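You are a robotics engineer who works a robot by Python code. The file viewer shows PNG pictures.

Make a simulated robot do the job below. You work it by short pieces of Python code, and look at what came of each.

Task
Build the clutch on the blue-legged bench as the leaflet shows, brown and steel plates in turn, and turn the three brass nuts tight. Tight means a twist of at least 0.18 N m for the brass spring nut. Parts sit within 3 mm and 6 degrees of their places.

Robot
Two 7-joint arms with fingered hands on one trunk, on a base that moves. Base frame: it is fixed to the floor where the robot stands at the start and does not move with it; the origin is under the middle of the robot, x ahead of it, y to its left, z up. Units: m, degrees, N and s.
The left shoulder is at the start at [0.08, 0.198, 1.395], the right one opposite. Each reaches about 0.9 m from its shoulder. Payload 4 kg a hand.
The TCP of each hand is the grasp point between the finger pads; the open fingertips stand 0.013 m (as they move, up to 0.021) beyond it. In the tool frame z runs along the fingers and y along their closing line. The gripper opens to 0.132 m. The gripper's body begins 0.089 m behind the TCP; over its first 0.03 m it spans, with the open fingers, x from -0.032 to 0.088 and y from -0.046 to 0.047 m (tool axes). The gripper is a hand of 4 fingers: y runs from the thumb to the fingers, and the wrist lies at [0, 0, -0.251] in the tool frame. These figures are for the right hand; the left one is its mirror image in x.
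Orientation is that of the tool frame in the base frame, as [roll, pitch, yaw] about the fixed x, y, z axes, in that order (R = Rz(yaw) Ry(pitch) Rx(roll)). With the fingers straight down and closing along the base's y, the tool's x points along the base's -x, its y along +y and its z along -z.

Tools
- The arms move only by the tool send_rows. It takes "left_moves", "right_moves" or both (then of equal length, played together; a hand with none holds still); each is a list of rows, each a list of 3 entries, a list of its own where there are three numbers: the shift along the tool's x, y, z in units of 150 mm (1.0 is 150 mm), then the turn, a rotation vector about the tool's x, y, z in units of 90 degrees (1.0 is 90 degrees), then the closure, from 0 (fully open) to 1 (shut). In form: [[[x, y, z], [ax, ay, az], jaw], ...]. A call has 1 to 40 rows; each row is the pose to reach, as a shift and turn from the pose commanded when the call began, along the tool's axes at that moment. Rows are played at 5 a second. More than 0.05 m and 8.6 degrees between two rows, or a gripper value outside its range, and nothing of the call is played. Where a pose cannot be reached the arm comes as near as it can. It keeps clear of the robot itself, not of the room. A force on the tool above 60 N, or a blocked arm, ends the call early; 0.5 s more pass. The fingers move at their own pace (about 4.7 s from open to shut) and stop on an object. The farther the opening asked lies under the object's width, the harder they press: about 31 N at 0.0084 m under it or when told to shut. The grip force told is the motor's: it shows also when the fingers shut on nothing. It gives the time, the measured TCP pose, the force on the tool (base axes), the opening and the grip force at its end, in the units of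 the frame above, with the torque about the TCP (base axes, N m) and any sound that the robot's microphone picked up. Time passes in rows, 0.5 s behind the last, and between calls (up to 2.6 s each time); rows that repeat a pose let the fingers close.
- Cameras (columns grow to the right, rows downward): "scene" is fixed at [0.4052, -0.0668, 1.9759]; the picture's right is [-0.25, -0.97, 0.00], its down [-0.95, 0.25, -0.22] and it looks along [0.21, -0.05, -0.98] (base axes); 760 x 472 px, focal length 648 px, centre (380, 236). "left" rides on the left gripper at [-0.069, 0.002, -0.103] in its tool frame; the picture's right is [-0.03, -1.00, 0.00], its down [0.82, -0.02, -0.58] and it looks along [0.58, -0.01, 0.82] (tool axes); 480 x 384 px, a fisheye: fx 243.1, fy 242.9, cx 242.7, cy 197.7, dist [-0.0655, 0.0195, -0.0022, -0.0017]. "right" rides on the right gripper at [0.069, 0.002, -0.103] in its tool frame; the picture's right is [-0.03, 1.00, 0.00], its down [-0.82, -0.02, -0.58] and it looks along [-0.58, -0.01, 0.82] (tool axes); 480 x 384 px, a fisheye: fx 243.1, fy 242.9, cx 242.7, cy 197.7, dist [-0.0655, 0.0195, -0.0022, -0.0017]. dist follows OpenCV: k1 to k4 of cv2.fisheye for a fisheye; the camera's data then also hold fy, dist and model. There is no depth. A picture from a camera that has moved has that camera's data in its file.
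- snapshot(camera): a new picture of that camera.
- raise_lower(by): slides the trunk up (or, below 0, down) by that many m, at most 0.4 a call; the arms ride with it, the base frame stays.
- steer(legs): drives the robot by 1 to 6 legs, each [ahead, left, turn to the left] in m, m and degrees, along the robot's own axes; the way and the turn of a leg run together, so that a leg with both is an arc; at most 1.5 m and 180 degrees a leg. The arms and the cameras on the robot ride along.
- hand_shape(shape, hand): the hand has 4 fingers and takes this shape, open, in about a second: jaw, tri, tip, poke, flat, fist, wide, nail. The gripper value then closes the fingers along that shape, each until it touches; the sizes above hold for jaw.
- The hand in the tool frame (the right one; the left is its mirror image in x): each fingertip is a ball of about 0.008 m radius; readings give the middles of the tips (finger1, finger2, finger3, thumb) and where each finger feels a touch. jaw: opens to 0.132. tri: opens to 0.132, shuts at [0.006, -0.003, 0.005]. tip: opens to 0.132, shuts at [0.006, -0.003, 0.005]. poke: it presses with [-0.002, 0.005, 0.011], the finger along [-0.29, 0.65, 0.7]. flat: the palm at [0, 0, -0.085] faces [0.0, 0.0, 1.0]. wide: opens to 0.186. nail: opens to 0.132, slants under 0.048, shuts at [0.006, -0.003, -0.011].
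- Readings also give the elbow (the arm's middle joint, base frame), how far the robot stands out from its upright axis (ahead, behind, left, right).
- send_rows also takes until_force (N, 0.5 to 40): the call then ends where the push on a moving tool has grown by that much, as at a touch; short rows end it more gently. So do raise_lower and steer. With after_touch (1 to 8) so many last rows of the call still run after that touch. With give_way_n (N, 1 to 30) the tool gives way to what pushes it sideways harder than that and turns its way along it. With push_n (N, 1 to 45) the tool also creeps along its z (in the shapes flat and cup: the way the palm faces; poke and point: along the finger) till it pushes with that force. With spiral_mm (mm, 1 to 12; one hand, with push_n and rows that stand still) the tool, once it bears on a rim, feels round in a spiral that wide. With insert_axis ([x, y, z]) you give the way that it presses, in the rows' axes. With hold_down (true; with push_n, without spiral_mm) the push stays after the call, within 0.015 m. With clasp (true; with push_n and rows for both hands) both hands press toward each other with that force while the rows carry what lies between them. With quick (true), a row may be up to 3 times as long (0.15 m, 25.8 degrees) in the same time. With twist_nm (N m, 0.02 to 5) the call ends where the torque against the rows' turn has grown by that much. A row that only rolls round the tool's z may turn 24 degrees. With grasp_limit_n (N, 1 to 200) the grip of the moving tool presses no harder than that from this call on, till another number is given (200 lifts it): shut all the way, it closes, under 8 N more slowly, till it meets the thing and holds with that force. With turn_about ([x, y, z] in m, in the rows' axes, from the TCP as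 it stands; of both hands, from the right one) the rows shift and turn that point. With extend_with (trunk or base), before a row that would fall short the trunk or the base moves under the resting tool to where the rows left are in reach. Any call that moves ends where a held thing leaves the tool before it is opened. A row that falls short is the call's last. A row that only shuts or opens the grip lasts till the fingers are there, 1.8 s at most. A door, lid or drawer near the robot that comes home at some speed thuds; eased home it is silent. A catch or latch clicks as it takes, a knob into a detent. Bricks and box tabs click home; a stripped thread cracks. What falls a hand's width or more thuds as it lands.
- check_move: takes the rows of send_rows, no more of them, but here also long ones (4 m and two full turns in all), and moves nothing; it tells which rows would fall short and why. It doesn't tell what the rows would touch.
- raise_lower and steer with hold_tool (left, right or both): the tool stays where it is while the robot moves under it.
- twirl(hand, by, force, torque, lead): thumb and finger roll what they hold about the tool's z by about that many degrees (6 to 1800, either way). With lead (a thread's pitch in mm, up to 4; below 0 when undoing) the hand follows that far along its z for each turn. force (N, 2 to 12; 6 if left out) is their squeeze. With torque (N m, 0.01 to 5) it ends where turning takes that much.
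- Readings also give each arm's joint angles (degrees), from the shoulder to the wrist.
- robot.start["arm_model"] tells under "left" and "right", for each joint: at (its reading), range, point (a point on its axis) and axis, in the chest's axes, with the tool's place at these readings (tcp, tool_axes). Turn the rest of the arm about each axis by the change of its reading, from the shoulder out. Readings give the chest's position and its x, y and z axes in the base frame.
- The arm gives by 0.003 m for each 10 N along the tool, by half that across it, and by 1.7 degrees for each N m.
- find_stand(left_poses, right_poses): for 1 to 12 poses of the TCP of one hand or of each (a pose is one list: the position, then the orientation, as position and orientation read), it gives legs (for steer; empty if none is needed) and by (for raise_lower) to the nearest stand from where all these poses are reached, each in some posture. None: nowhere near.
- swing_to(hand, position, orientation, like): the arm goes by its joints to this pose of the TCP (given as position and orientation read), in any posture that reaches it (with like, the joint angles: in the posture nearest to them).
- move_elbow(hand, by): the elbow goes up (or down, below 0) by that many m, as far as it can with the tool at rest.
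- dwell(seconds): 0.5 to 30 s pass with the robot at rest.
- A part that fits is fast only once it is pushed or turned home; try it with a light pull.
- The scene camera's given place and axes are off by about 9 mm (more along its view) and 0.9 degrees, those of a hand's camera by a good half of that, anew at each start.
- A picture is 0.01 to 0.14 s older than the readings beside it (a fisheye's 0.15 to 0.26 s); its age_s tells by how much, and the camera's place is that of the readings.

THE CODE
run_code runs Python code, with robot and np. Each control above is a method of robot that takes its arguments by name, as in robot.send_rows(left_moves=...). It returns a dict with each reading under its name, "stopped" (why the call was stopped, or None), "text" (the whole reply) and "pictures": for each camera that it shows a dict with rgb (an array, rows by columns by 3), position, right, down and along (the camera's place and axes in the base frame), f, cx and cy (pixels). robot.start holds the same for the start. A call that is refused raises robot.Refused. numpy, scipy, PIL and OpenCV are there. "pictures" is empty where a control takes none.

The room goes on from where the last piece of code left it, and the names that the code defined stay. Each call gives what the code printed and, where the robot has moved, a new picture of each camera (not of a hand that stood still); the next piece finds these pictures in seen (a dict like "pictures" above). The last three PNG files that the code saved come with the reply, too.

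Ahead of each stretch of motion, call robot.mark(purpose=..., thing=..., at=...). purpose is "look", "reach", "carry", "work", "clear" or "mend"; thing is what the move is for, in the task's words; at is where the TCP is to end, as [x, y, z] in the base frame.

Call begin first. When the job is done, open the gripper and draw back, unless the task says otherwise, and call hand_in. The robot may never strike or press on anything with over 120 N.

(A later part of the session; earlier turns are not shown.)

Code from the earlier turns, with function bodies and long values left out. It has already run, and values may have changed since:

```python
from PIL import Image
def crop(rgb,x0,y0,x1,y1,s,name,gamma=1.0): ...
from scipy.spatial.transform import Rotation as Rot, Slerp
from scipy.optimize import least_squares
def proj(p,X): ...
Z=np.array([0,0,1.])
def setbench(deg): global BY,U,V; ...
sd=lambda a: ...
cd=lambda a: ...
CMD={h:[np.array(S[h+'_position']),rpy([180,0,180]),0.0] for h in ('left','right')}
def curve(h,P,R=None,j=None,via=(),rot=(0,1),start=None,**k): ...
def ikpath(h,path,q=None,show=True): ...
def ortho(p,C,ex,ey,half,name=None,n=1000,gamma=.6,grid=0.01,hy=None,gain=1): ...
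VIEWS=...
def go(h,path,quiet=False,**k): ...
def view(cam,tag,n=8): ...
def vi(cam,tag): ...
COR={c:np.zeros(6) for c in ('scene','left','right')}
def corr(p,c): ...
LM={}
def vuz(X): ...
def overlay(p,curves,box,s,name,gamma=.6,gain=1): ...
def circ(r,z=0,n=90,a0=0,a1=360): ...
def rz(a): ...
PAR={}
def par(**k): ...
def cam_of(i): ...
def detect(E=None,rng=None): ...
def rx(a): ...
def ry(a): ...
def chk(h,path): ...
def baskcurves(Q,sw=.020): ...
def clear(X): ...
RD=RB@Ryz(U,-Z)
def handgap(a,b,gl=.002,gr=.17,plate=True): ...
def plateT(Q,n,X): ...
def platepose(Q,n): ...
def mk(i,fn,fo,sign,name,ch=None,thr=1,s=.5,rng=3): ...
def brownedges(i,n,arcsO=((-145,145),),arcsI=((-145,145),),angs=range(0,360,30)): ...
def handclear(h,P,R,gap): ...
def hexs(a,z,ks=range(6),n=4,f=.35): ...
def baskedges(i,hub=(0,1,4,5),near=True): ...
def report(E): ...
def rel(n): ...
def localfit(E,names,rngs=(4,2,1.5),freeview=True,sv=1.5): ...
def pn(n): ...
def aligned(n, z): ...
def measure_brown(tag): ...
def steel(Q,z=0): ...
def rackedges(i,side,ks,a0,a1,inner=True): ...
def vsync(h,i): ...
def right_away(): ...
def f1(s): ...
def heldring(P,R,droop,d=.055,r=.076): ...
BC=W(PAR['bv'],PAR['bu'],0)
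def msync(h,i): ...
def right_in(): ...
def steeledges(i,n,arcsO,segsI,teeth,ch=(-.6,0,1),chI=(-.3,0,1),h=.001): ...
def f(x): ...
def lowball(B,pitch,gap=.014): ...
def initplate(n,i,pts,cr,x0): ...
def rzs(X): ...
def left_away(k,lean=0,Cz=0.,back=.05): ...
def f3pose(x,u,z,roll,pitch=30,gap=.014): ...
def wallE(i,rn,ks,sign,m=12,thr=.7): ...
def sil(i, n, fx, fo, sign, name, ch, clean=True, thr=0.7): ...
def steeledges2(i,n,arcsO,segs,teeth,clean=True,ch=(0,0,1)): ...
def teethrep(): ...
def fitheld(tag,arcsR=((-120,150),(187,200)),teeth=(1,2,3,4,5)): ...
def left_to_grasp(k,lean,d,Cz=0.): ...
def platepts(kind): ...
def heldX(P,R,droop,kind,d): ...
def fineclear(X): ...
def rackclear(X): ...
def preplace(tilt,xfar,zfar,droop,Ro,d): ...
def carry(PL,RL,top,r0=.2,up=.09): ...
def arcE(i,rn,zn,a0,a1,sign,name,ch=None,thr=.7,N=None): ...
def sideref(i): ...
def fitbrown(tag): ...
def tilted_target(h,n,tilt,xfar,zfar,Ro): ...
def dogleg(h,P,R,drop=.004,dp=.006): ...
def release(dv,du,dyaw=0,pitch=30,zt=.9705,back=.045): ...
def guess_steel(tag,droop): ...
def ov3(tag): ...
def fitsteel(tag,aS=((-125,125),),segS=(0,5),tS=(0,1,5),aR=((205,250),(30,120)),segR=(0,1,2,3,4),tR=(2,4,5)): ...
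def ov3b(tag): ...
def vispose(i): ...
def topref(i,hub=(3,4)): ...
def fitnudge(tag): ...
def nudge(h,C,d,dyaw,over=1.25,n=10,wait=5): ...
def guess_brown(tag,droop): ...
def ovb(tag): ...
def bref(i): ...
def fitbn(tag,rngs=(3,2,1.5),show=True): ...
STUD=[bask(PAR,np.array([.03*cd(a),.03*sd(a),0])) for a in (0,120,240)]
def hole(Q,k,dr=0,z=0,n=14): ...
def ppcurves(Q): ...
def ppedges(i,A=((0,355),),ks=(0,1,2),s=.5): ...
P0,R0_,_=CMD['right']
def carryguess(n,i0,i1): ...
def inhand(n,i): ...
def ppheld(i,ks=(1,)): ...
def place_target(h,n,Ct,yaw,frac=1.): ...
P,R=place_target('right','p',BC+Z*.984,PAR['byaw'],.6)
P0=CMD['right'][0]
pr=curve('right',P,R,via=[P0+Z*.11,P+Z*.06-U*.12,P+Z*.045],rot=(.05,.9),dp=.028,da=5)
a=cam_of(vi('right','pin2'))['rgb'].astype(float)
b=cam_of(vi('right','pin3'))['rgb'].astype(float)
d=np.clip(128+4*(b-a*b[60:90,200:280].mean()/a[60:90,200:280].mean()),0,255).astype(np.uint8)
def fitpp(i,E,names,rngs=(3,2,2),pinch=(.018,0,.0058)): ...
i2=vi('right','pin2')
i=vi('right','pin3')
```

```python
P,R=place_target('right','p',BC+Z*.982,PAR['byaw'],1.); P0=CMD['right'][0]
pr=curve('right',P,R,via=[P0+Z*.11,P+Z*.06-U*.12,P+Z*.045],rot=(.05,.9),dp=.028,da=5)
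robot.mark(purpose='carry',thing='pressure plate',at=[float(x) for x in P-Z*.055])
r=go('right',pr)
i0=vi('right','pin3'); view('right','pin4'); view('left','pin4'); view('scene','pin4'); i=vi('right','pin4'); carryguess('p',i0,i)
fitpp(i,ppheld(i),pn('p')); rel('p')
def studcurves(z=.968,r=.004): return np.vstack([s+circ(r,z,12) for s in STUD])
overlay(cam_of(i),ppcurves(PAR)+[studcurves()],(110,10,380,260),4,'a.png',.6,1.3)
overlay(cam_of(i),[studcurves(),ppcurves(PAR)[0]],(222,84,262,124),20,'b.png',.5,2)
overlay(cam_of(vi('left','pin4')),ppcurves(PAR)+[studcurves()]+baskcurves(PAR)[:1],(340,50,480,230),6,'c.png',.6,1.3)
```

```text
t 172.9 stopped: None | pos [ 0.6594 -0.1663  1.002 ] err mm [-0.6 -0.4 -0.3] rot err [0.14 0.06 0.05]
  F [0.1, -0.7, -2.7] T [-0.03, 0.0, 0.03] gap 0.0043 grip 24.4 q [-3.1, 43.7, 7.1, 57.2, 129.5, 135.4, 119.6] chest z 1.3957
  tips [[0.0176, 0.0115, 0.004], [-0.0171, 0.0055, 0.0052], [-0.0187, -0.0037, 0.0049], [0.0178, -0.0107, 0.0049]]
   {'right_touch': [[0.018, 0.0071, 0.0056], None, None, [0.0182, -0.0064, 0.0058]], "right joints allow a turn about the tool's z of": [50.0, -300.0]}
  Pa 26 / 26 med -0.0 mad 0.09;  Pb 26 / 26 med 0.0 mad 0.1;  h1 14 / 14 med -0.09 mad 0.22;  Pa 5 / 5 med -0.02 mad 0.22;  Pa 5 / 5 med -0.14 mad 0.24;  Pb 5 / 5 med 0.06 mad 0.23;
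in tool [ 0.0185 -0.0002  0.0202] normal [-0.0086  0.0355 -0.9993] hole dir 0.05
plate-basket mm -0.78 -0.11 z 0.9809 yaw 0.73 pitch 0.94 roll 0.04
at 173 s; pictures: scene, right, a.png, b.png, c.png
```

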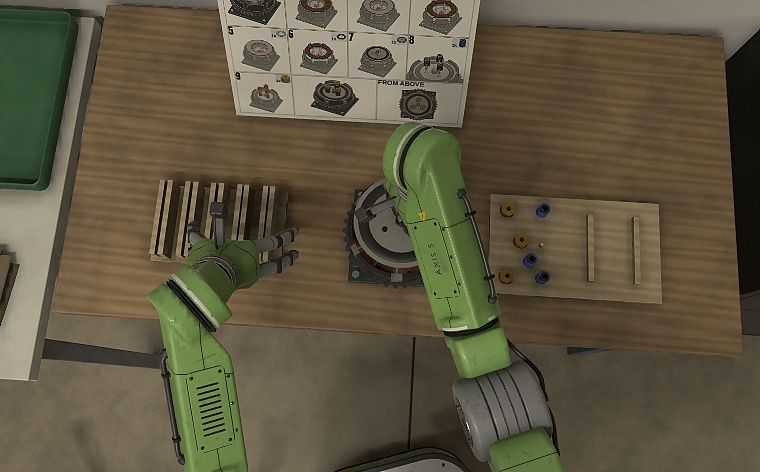

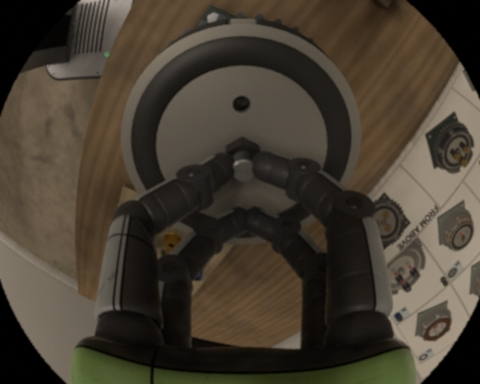

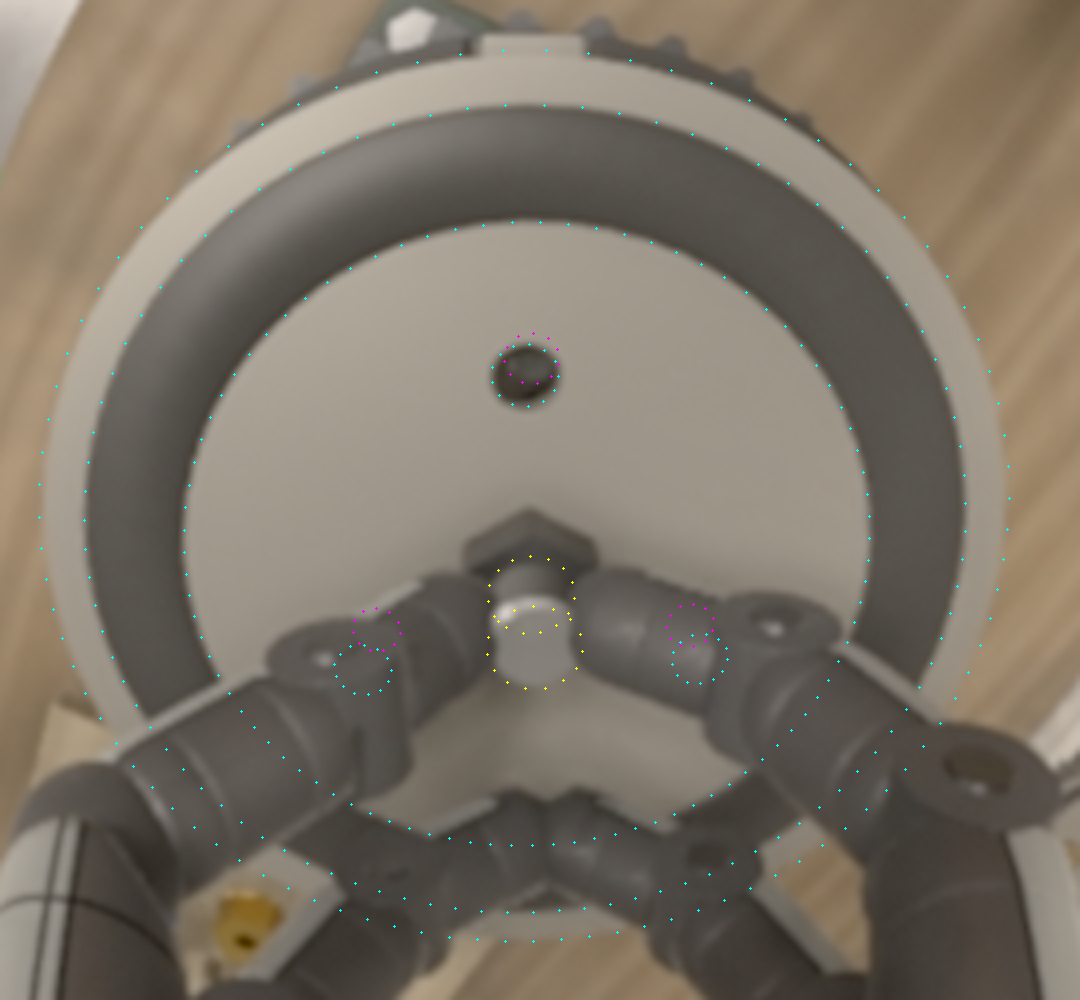

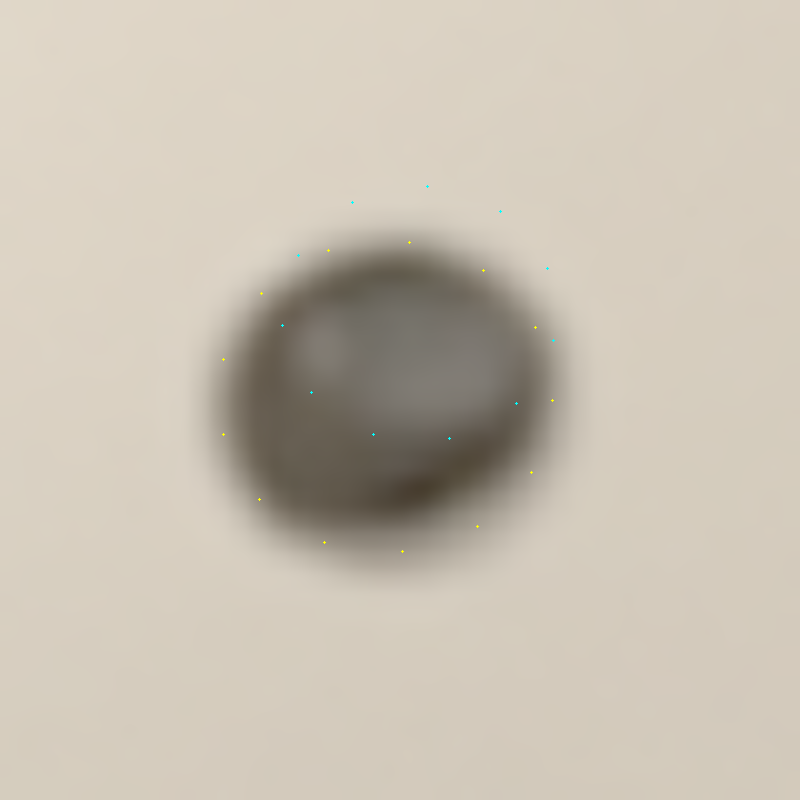

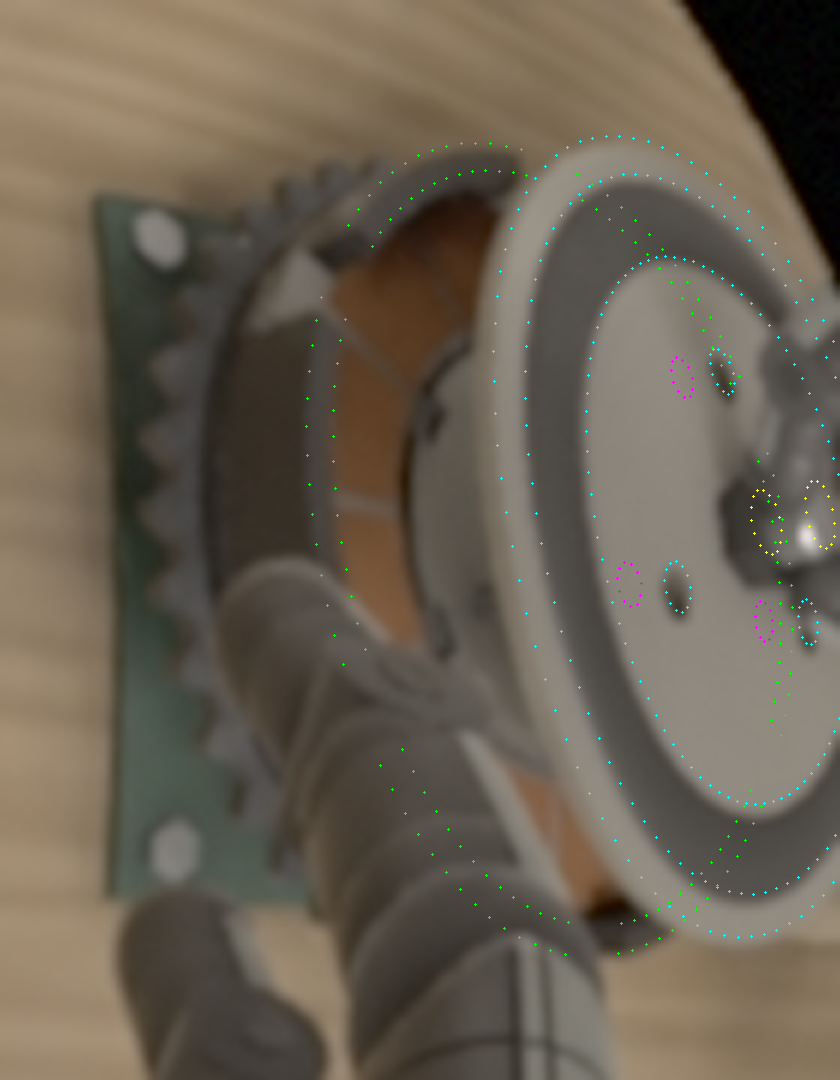

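```python
def ppjoint(tag):
    i,il,s=vi('right',tag),vi('left',tag),vi('scene',tag)
    El=brownedges(il,'m',((20,50),),((45,115),),(30,60,90))+[arcE(il,'Rw','zw',72,105,-1,'wi1',(1,-1,0)),arcE(il,'Rwo','zw',14,30,1,'wo0')]
    localfit(El,[],(3,2),sv=2)
    for k,s_ in zip(pn('p'),[.003]*3+[3]*3): par(**{k:(PAR[k],s_)})
    Es=ppedges(s,((95,200),),(1,),s=.25)
    localfit(El+ppedges(il,((0,185),),(0,1,2))+Es+ppheld(i),pn('p'),(3,2,1.5)); rel('p')
    print('hole-stud mm',[(vuz(plateT(PAR,'p',hole(PAR,k).mean(0))-STUD[k])[:2]*1e3).round(2) for k in range(3)],[(vuz(plateT(PAR,'p',np.array([cd(120*k),sd(120*k),0])*.03)-STUD[k])[:2]*1e3).round(2) for k in range(3)])
    overlay(cam_of(s),ppcurves(PAR),(340,165,440,285),8,'a.png'); overlay(cam_of(i),[studcurves(),ppcurves(PAR)[0]],(222,84,262,124),20,'b.png',.5,2)
    overlay(cam_of(il),ppcurves(PAR)+[studcurves()]+baskcurves(PAR)[:1],(340,50,480,230),6,'c.png',.6,1.3)
ppjoint('pin4')
```

```text
mRo 2 / 7 med 0.66 mad 0.66;  mRi 13 / 13 med 0.31 mad 0.31;  mspokes 15 / 18 med 0.02 mad 0.19;  wi1 10 / 10 med -0.6 mad 0.6;  wo0 6 / 6 med -0.01 mad 0.01;
  view d [array([ 0.1, -0.9, -0.2,  1.3, -1.4, -1.5])]
  mRo 2 / 7 med 0.93 mad 0.93;  mRi 13 / 13 med 0.3 mad 0.3;  mspokes 14 / 18 med 0.09 mad 0.16;  wi1 10 / 10 med -0.29 mad 0.29;  wo0 6 / 6 med 0.37 mad 0.37;  Pa 28 / 28 med -0.28 mad 0.28;  Pb 28 / 28 med -0.04 mad 0.2;  h0 14 / 14 med 0.05 mad 0.15;  h1 14 / 14 med 0.09 mad 0.1;  h2 9 / 14 med -0.08 mad 0.1;  Pa 17 / 17 med 0.01 mad 0.1;  Pb 17 / 17 med -0.2 mad 0.2;  h1 14 / 14 med -0.2 mad 0.2;  Pa 26 / 26 med 0.0 mad 0.1;  Pb 26 / 26 med -0.01 mad 0.12;  h1 14 / 14 med -0.08 mad 0.23;  Pa 5 / 5 med -0.16 mad 0.35;  Pa 4 / 5 med -0.03 mad 0.05;  Pb 4 / 5 med 0.1 mad 0.25;
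  view d [array([-0.8, -0.7,  2.1,  0.4,  0.2,  0.5]), array([  3.1,   0.3,   0.2,  10.3, -10.3,  -0.2])]
plate-basket mm -1.23 -1.02 z 0.9787 yaw 0.36 pitch 0.47 roll 0.4
hole-stud mm [array([-0.88, -0.83]), array([-1.09, -1.08]), array([-0.77, -1.15])] [array([-1.23, -0.84]), array([-1.39, -1.12]), array([-1.07, -1.12])]
at 173 s; pictures: a.png, b.png, c.png
```

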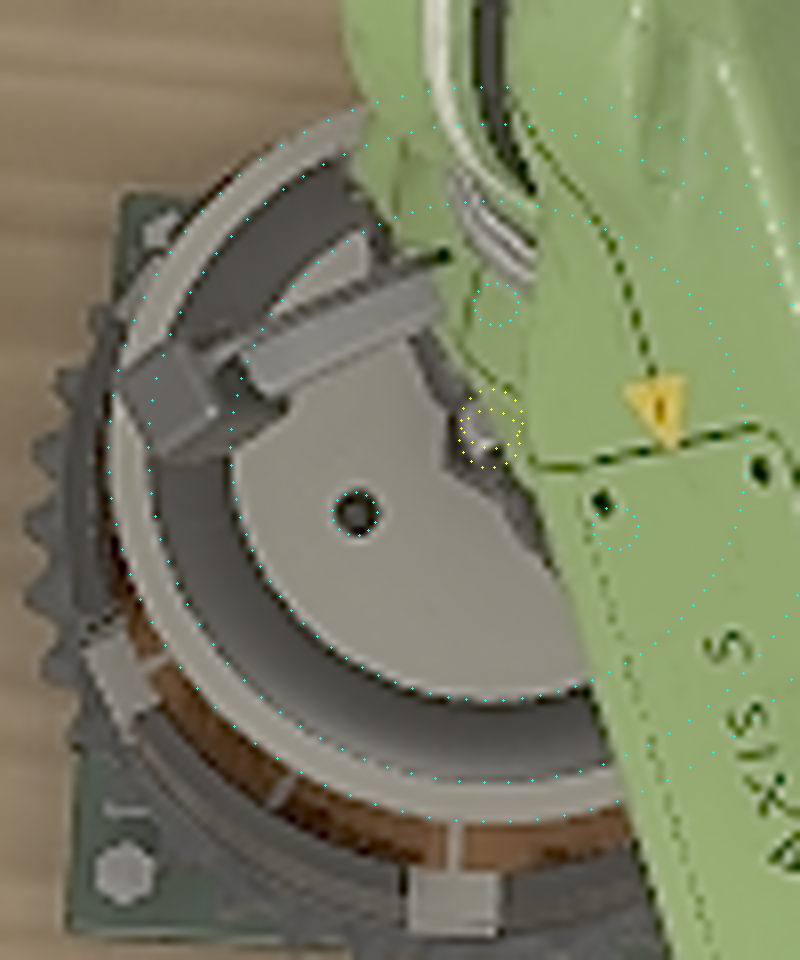

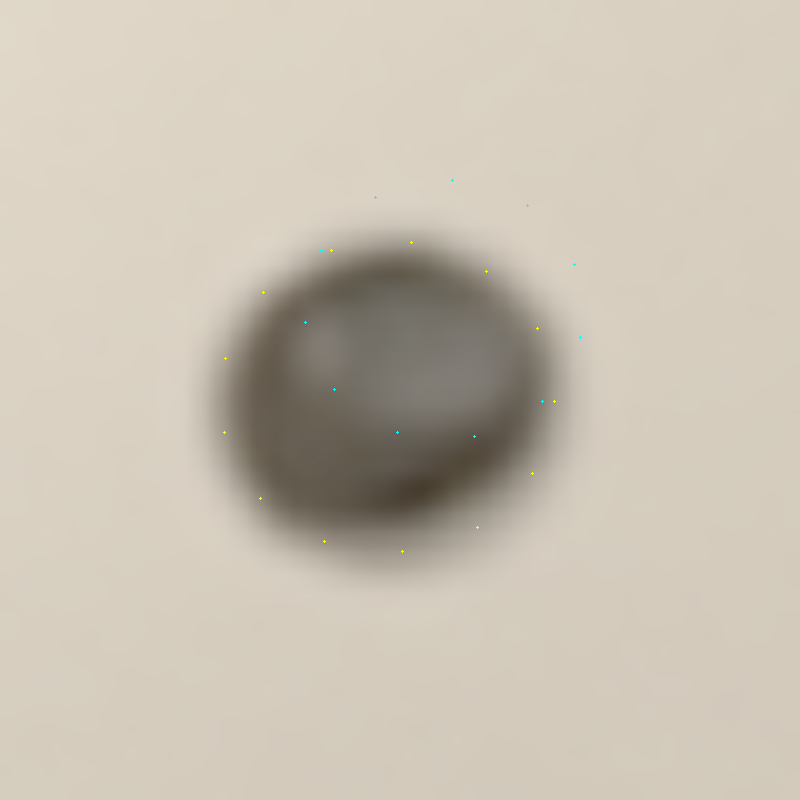

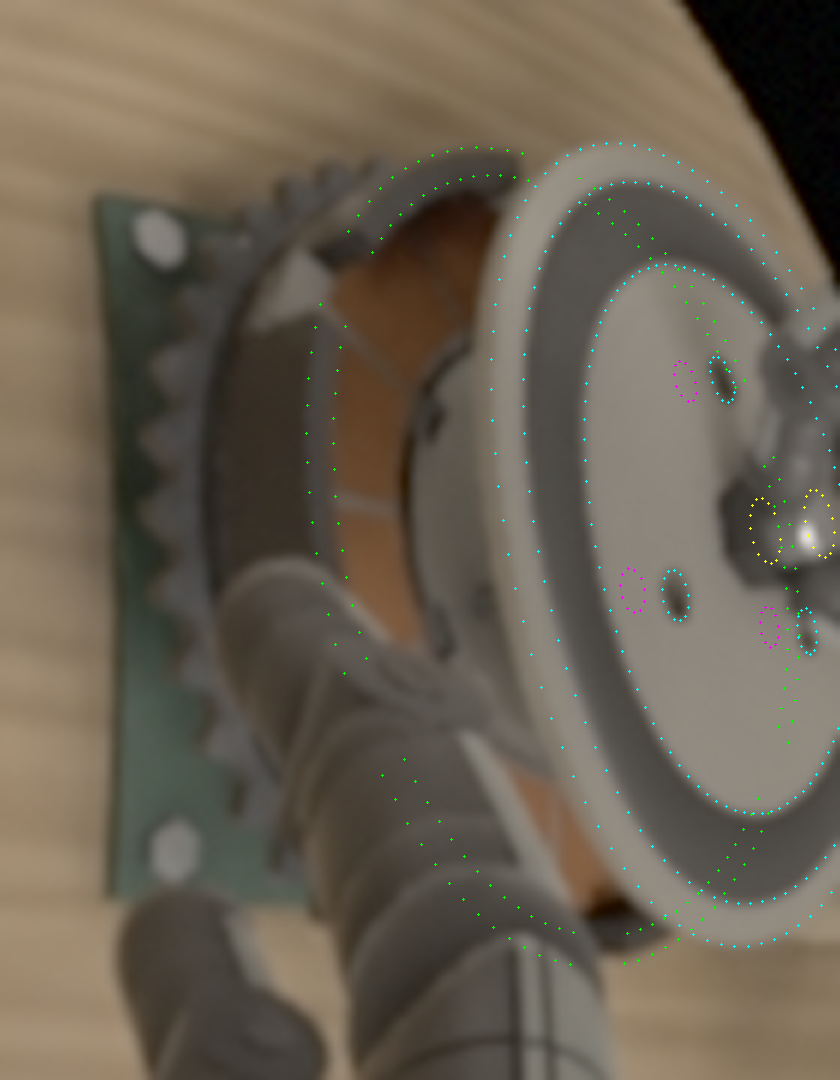

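```python
i=vi('right','pin4'); VIEWS[i]['d']=VIEWS[i]['d']*0; VIEWS[i]['c']=corr(VIEWS[i]['p'],COR['right']); vsync('right',i)
PAR.update(pv=PAR['bv']-.00095,pu=PAR['bu']-.00045,pz=.980,pyaw=PAR['byaw']+.5,pp=.7,pr=.2)
P,R=place_target('right','p',BC+Z*.98,PAR['byaw'],1.)
zs=[.979,.977,.975,.973,.971,.969,.966,.962,.957,.952,.947,.942,.937,.933,.930,.928,.926,.9245]
pr=[(P+Z*(z-.98),R,1.) for z in zs]
robot.mark(purpose='carry',thing='pressure plate',at=[float(x) for x in pr[-1][0]])
r=go('right',pr,until_force=5)
view('right','pin5'); view('left','pin5'); view('scene','pin5'); i0=i; i=vi('right','pin5'); carryguess('p',i0,i)
fitpp(i,ppheld(i,()),['pv','pu','pz','pp','pr']); rel('p')
overlay(cam_of(i),ppcurves(PAR)+[studcurves()],(90,0,400,280),3.5,'a.png',.6,1.3)
overlay(cam_of(vi('left','pin5')),ppcurves(PAR)+[studcurves()]+baskcurves(PAR)[:1],(340,50,480,230),6,'c.png',.6,1.3)
```

```text
t 175.6 stopped: stopped in row 11 (right hand): the force on the tool changed by as much as was asked; the commanded pose now lies on the row's line, as far along as the tool got | pos [ 0.6607 -0.1657  0.9804] err mm [ 0.5 -0.3 34.6] rot err [-0.    0.05  0.15]
  F [-0.4, 0.1, -3.2] T [0.0, 0.0, 0.02] gap 0.005 grip 24.1 q [-3.2, 43.4, 4.7, 57.1, 133.1, 129.5, 124.0] chest z 1.396
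  tips [[0.0176, 0.0115, 0.004], [-0.0171, 0.0055, 0.0052], [-0.0187, -0.0037, 0.0049], [0.0185, -0.0113, 0.0038]]
   {'right_touch': [[0.0188, 0.0067, 0.006], None, None, [0.0198, -0.0071, 0.005]], "right joints allow a turn about the tool's z of": [40.0, -300.0], 'stopped in row 11 (right hand)': "the force on the tool changed by as much as was asked; the commanded pose now lies on the row's line, as far along as the tool got"}
  Pa 26 / 26 med 0.01 mad 0.05;  Pb 26 / 26 med 0.0 mad 0.09;  Pa 5 / 5 med -0.11 mad 0.11;  Pa 4 / 5 med 0.01 mad 0.1;  Pb 4 / 5 med 0.2 mad 0.3;
in tool [ 0.0193 -0.0004  0.0202] normal [-0.0298  0.0398 -0.9988] hole dir 0.34
plate-basket mm 0.72 2.01 z 0.9604 yaw 0.0 pitch 1.06 roll 0.77
at 176 s; pictures: scene, right, a.png, c.png
```

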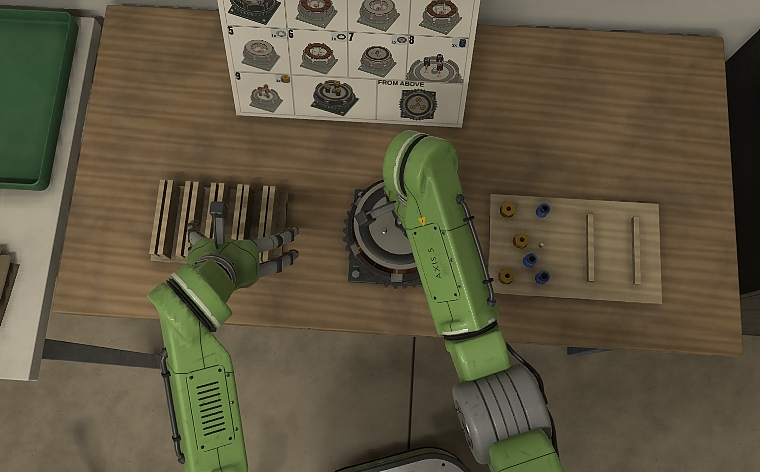

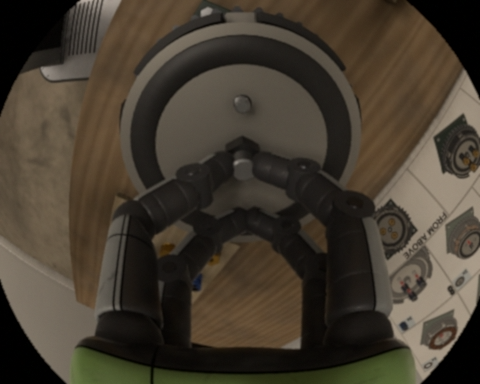

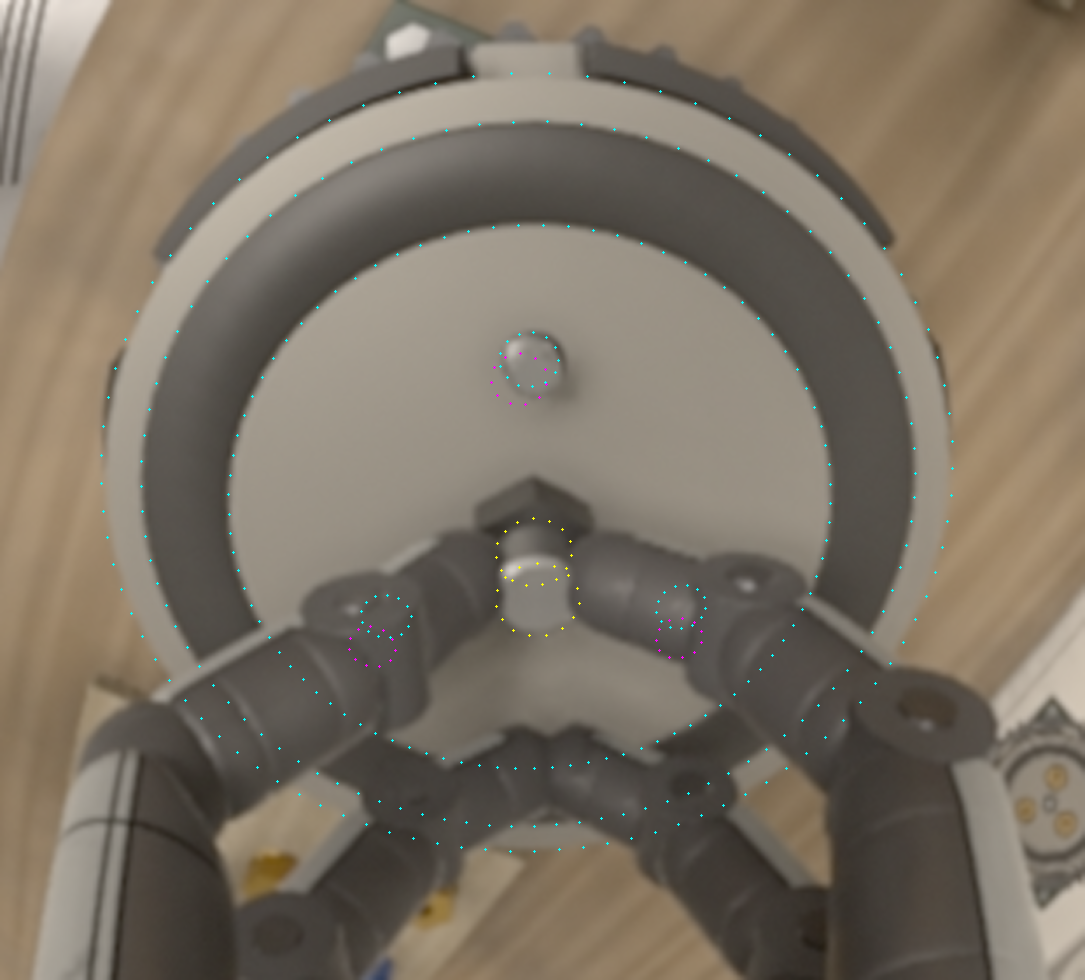

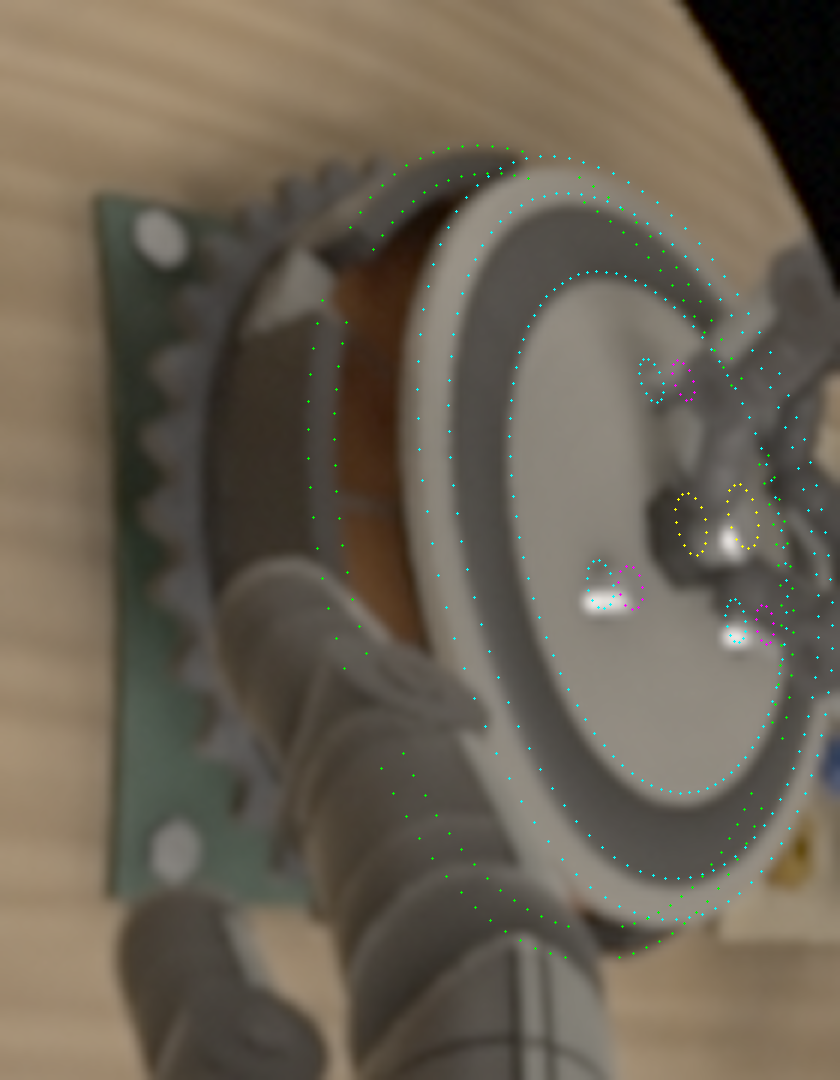

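```python
i=vi('right','pin5'); il=vi('left','pin5'); s=vi('scene','pin5')
Eb=[arcE(i,'Rwo','zw',72,108,1,'wo1'),arcE(i,'Rwo','zw',132,168,1,'wo2'),arcE(i,'Rwo','zw',44,49,1,'wo0',N=4),arcE(i,'Rwo','zw',191,196,1,'wo3',N=4)]
localfit(Eb,[],(5,3,2),sv=2.5)
carryguess('p',vi('right','pin4'),vi('right','pin4'))
P,R=vispose(i); C=vuz(P+R@np.array([.0193,-.0004,.0202])); PAR.update(pv=C[0],pu=C[1],pz=C[2])
fitpp(i,ppheld(i,()),['pv','pu','pz','pp','pr']); rel('p')
overlay(cam_of(i),ppcurves(PAR)+[studcurves()]+baskcurves(PAR)[:1],(100,0,380,190),4,'a.png',.6,1.3)
overlay(cam_of(i),[studcurves(),ppcurves(PAR)[0]],(222,84,262,124),20,'b.png',.7,1.8)
overlay(cam_of(s),ppcurves(PAR)+[studcurves()],(340,165,440,285),8,'c.png')
```

```text
wo1 10 / 11 med 0.0 mad 0.1;  wo2 11 / 11 med 0.09 mad 0.11;  wo0 4 / 4 med -0.07 mad 0.12;  wo3 4 / 4 med -0.13 mad 0.15;
  view d [array([-1.6, -0.3,  2.2,  0.1, -0.6, -0.1])]
  Pa 26 / 26 med 0.0 mad 0.02;  Pb 26 / 26 med -0.0 mad 0.09;  Pa 5 / 5 med -0.12 mad 0.18;  Pa 4 / 5 med 0.0 mad 0.1;  Pb 4 / 5 med 0.18 mad 0.28;
in tool [ 0.0193 -0.0004  0.0202] normal [-0.0297  0.0397 -0.9988] hole dir 0.32
plate-basket mm -0.19 0.36 z 0.9584 yaw 0.0 pitch 1.09 roll 0.76
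at 176 s; pictures: a.png, b.png, c.png
```

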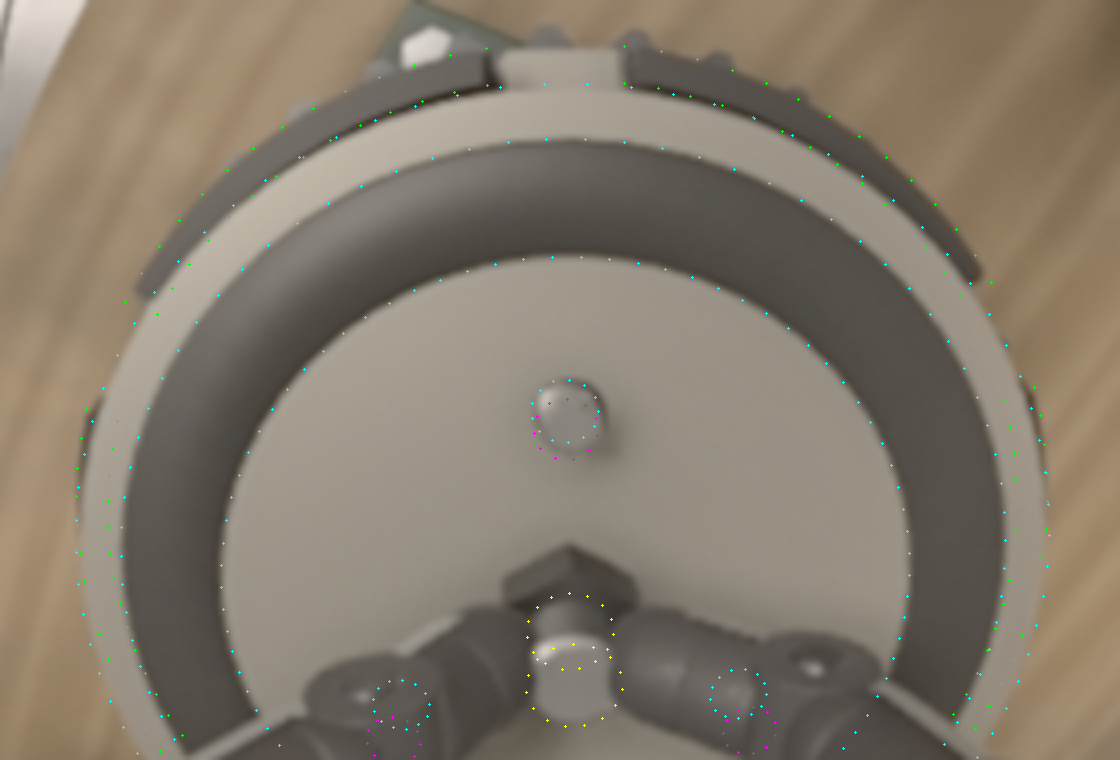

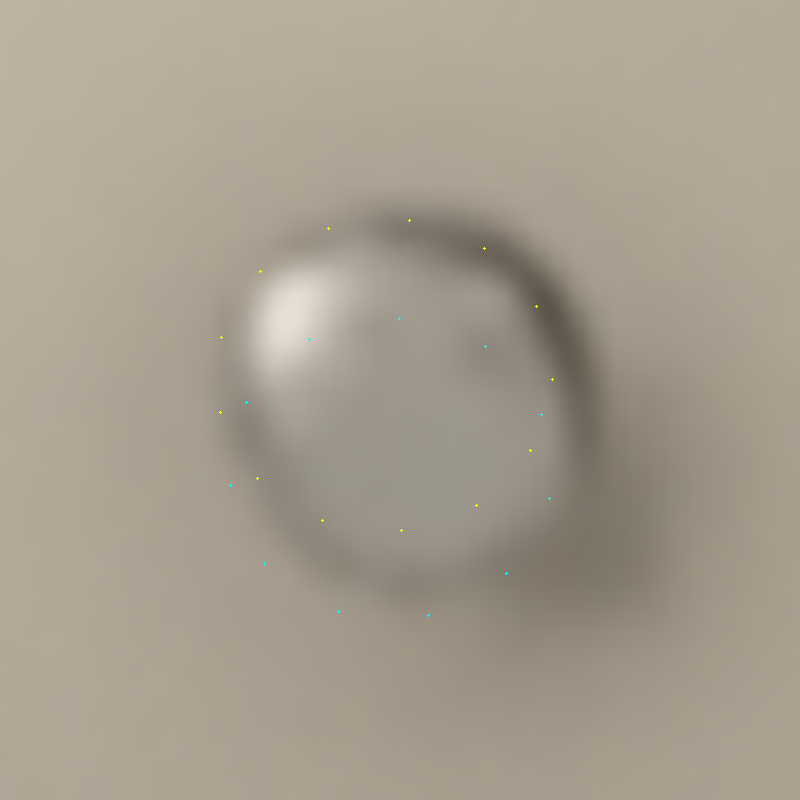

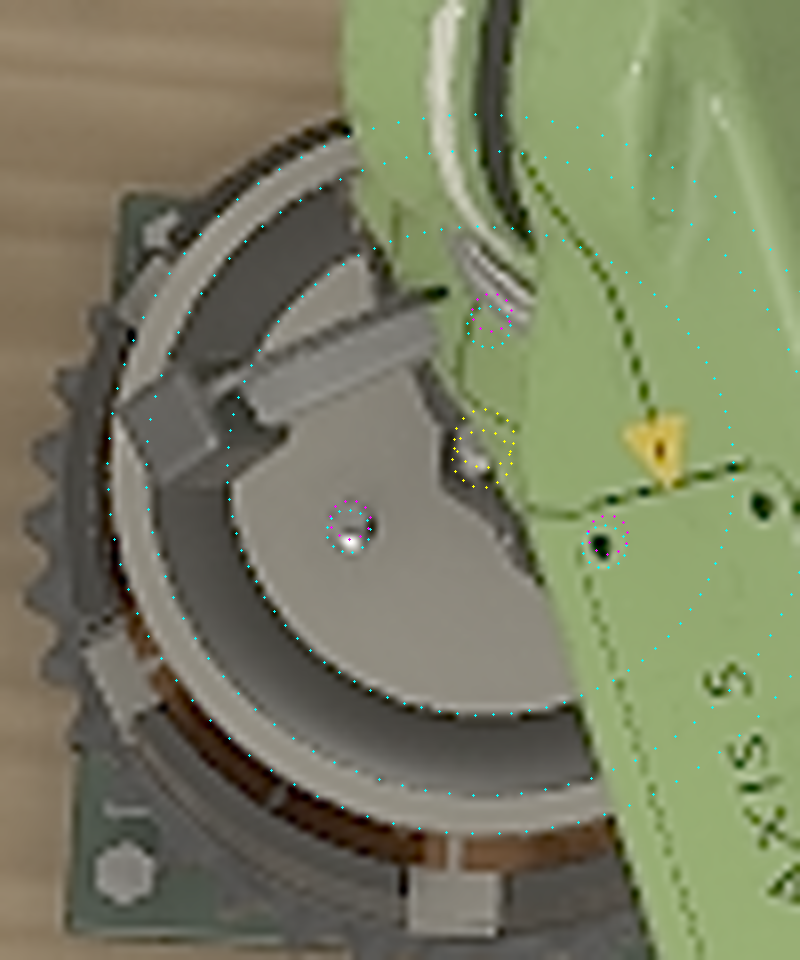

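```python
vsync('right',i); PAR['pyaw']=PAR['byaw']-.6; z0=PAR['pz']
P,R=place_target('right','p',BC+Z*z0,PAR['byaw'],.3)
zs=[.958,.9565,.955,.953,.950,.946,.942,.938,.934,.931,.929,.927,.9255]
pr=[(P+Z*(z-z0),R,1.) for z in zs]
robot.mark(purpose='carry',thing='pressure plate',at=[float(x) for x in pr[-1][0]])
r=go('right',pr,until_force=7)
def ppcheck(tag):
    view('right',tag); view('left',tag); i=vi('right',tag)
    Eb=[arcE(i,'Rwo','zw',72,108,1,'wo1'),arcE(i,'Rwo','zw',132,168,1,'wo2'),arcE(i,'Rwo','zw',40,48,1,'wo0',N=4),arcE(i,'Rwo','zw',192,200,1,'wo3',N=4)]
    localfit(Eb,[],(5,3,2),sv=2.5)
    P,R=vispose(i); C=vuz(P+R@np.array([.0193,-.0004,.0202])); PAR.update(pv=C[0],pu=C[1],pz=C[2])
    fitpp(i,ppheld(i,()),['pv','pu','pz','pp','pr']); rel('p')
    overlay(cam_of(i),ppcurves(PAR)+[studcurves()]+baskcurves(PAR)[:1],(90,0,400,280),3.5,'a.png',.6,1.3)
    overlay(cam_of(vi('left',tag)),ppcurves(PAR)+[studcurves()]+baskcurves(PAR)[:1],(340,50,480,230),6,'c.png',.6,1.3); return i
i=ppcheck('pin6')
```

```text
t 178.5 stopped: None | pos [ 0.661  -0.1664  0.9502] err mm [ 0.7 -0.1  4.2] rot err [-0.24 -0.48  0.07]
  F [0.5, 0.3, 2.8] T [0.03, 0.02, -0.03] gap 0.0051 grip 23.9 q [-3.5, 43.9, 1.5, 55.1, 137.6, 121.1, 128.9] chest z 1.3971
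  tips [[0.0176, 0.0115, 0.004], [-0.0171, 0.0055, 0.0052], [-0.0187, -0.0037, 0.0049], [0.0185, -0.0113, 0.0038]]
   {'right_touch': [[0.0187, 0.0069, 0.006], None, None, [0.0189, -0.007, 0.0048]], "right joints allow a turn about the tool's z of": [40.0, -310.0]}
  wo1 11 / 11 med -0.01 mad 0.09;  wo2 11 / 11 med 0.02 mad 0.03;  wo0 4 / 4 med 0.09 mad 0.1;  wo3 4 / 4 med -0.07 mad 0.07;
  view d [array([-0.3,  1. ,  0.1, -0.7,  0.4,  0.3])]
  Pa 26 / 26 med -0.0 mad 0.09;  Pb 26 / 26 med 0.0 mad 0.1;  Pa 3 / 5 med -0.29 mad 0.29;  Pa 4 / 5 med -0.15 mad 0.29;  Pb 4 / 5 med 0.16 mad 0.2;
in tool [ 0.0193 -0.0003  0.0201] normal [-0.0222  0.0386 -0.999 ] hole dir 1.46
plate-basket mm 0.11 0.29 z 0.9288 yaw -0.6 pitch 0.08 roll -0.01
at 179 s; pictures: scene, right, a.png, c.png
```

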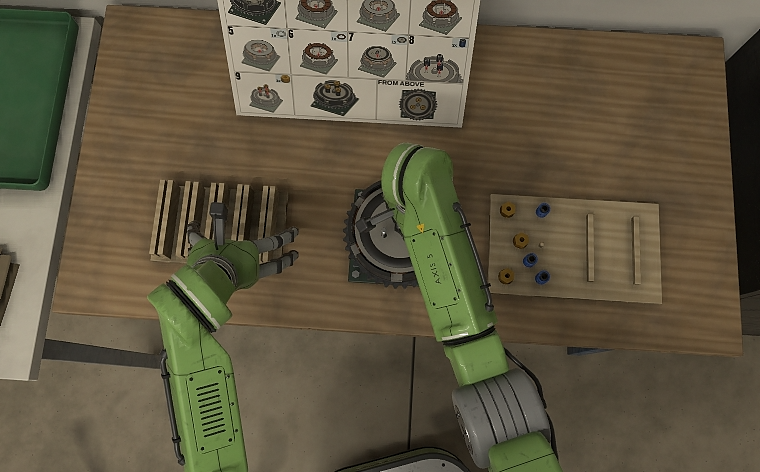

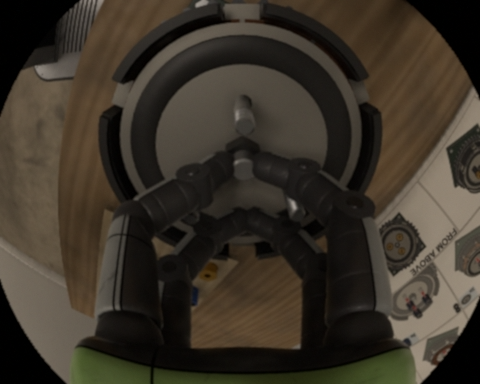

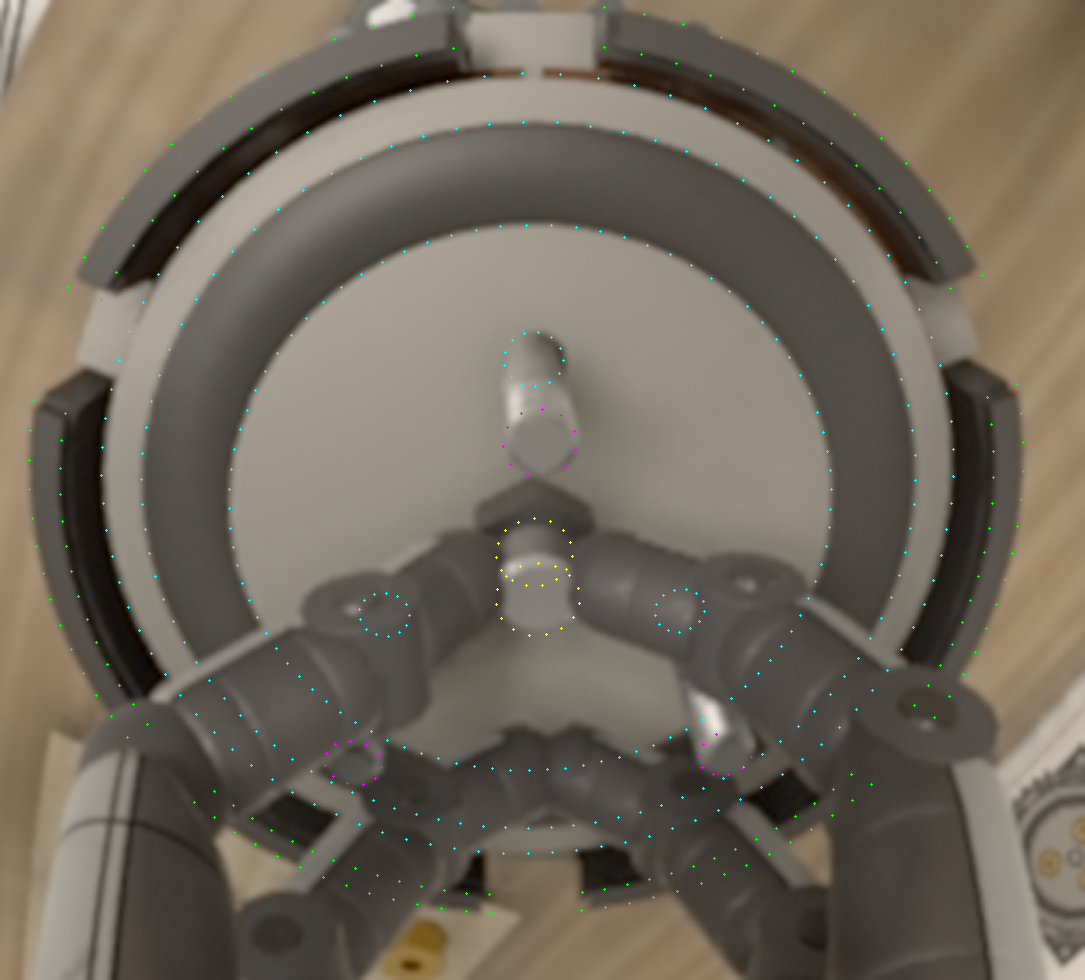

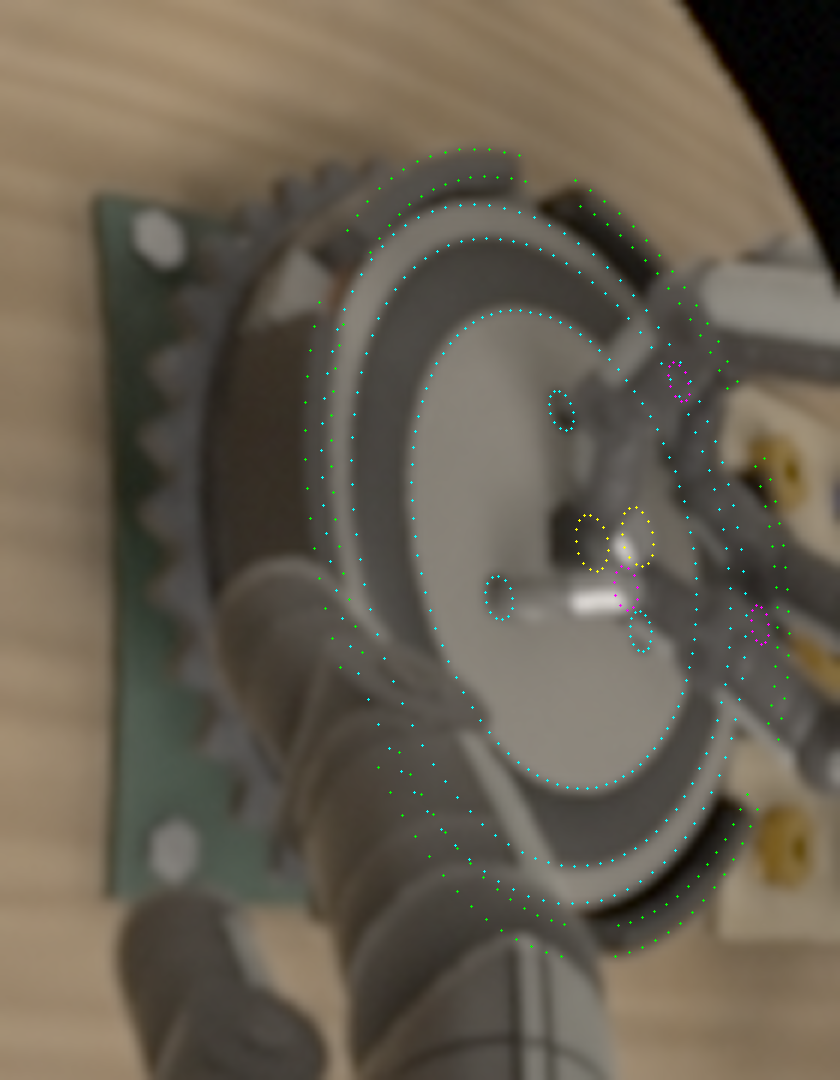

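```python
print({k:vuz(v).round(4) for k,v in LM.items() if k[:2] in ('sp','nu')})
PPS={k:PAR[k] for k in pn('p')}
rows=[]
for nm in ('spN','spM','spF','nutN','nutM','nutF'):
    rows.append(np.vstack([ortho(cam_of(vi(c,t)),LM[nm],-U,V,.018,None,n=216,gain=1.5) for c,t in (('right','pp5'),('right','wait2'),('right','pin0'),('right','nudge4'),('scene','s2in'))]))
Image.fromarray(np.hstack(rows)).save('a.png')
ims=[]
for nm,c,t in (('spM','right','pin0'),('spF','right','pin1'),('nutM','right','pin1'),('nutM','right','nudge4')):
    p=cam_of(vi(c,t)); Cc=np.r_[LM[nm][:2],.88]; d=Cc-p['position']; print(np.degrees(np.arctan2(-d[2],np.hypot(*d[:2])))); d[2]=0; d/=np.linalg.norm(d); ims.append(ortho(p,Cc,np.cross(d,Z),Z,.018,None,n=324,hy=.036,gain=1.5))
Image.fromarray(np.hstack(ims)).save('b.png')
```

```text
{'nutN': array([ 0.6098, -0.1266,  0.8749]), 'nutM': array([ 0.6751, -0.1508,  0.8753]), 'nutF': array([ 0.7295, -0.1265,  0.8753]), 'spN': array([ 0.6099, -0.1864,  0.8895]), 'spM': array([ 0.6389, -0.1651,  0.8896]), 'spF': array([ 0.7296, -0.1863,  0.8891])}
51.79717057545415
39.44858905871319
40.0903708341994
40.94448732678059
at 179 s; pictures: a.png, b.png
```

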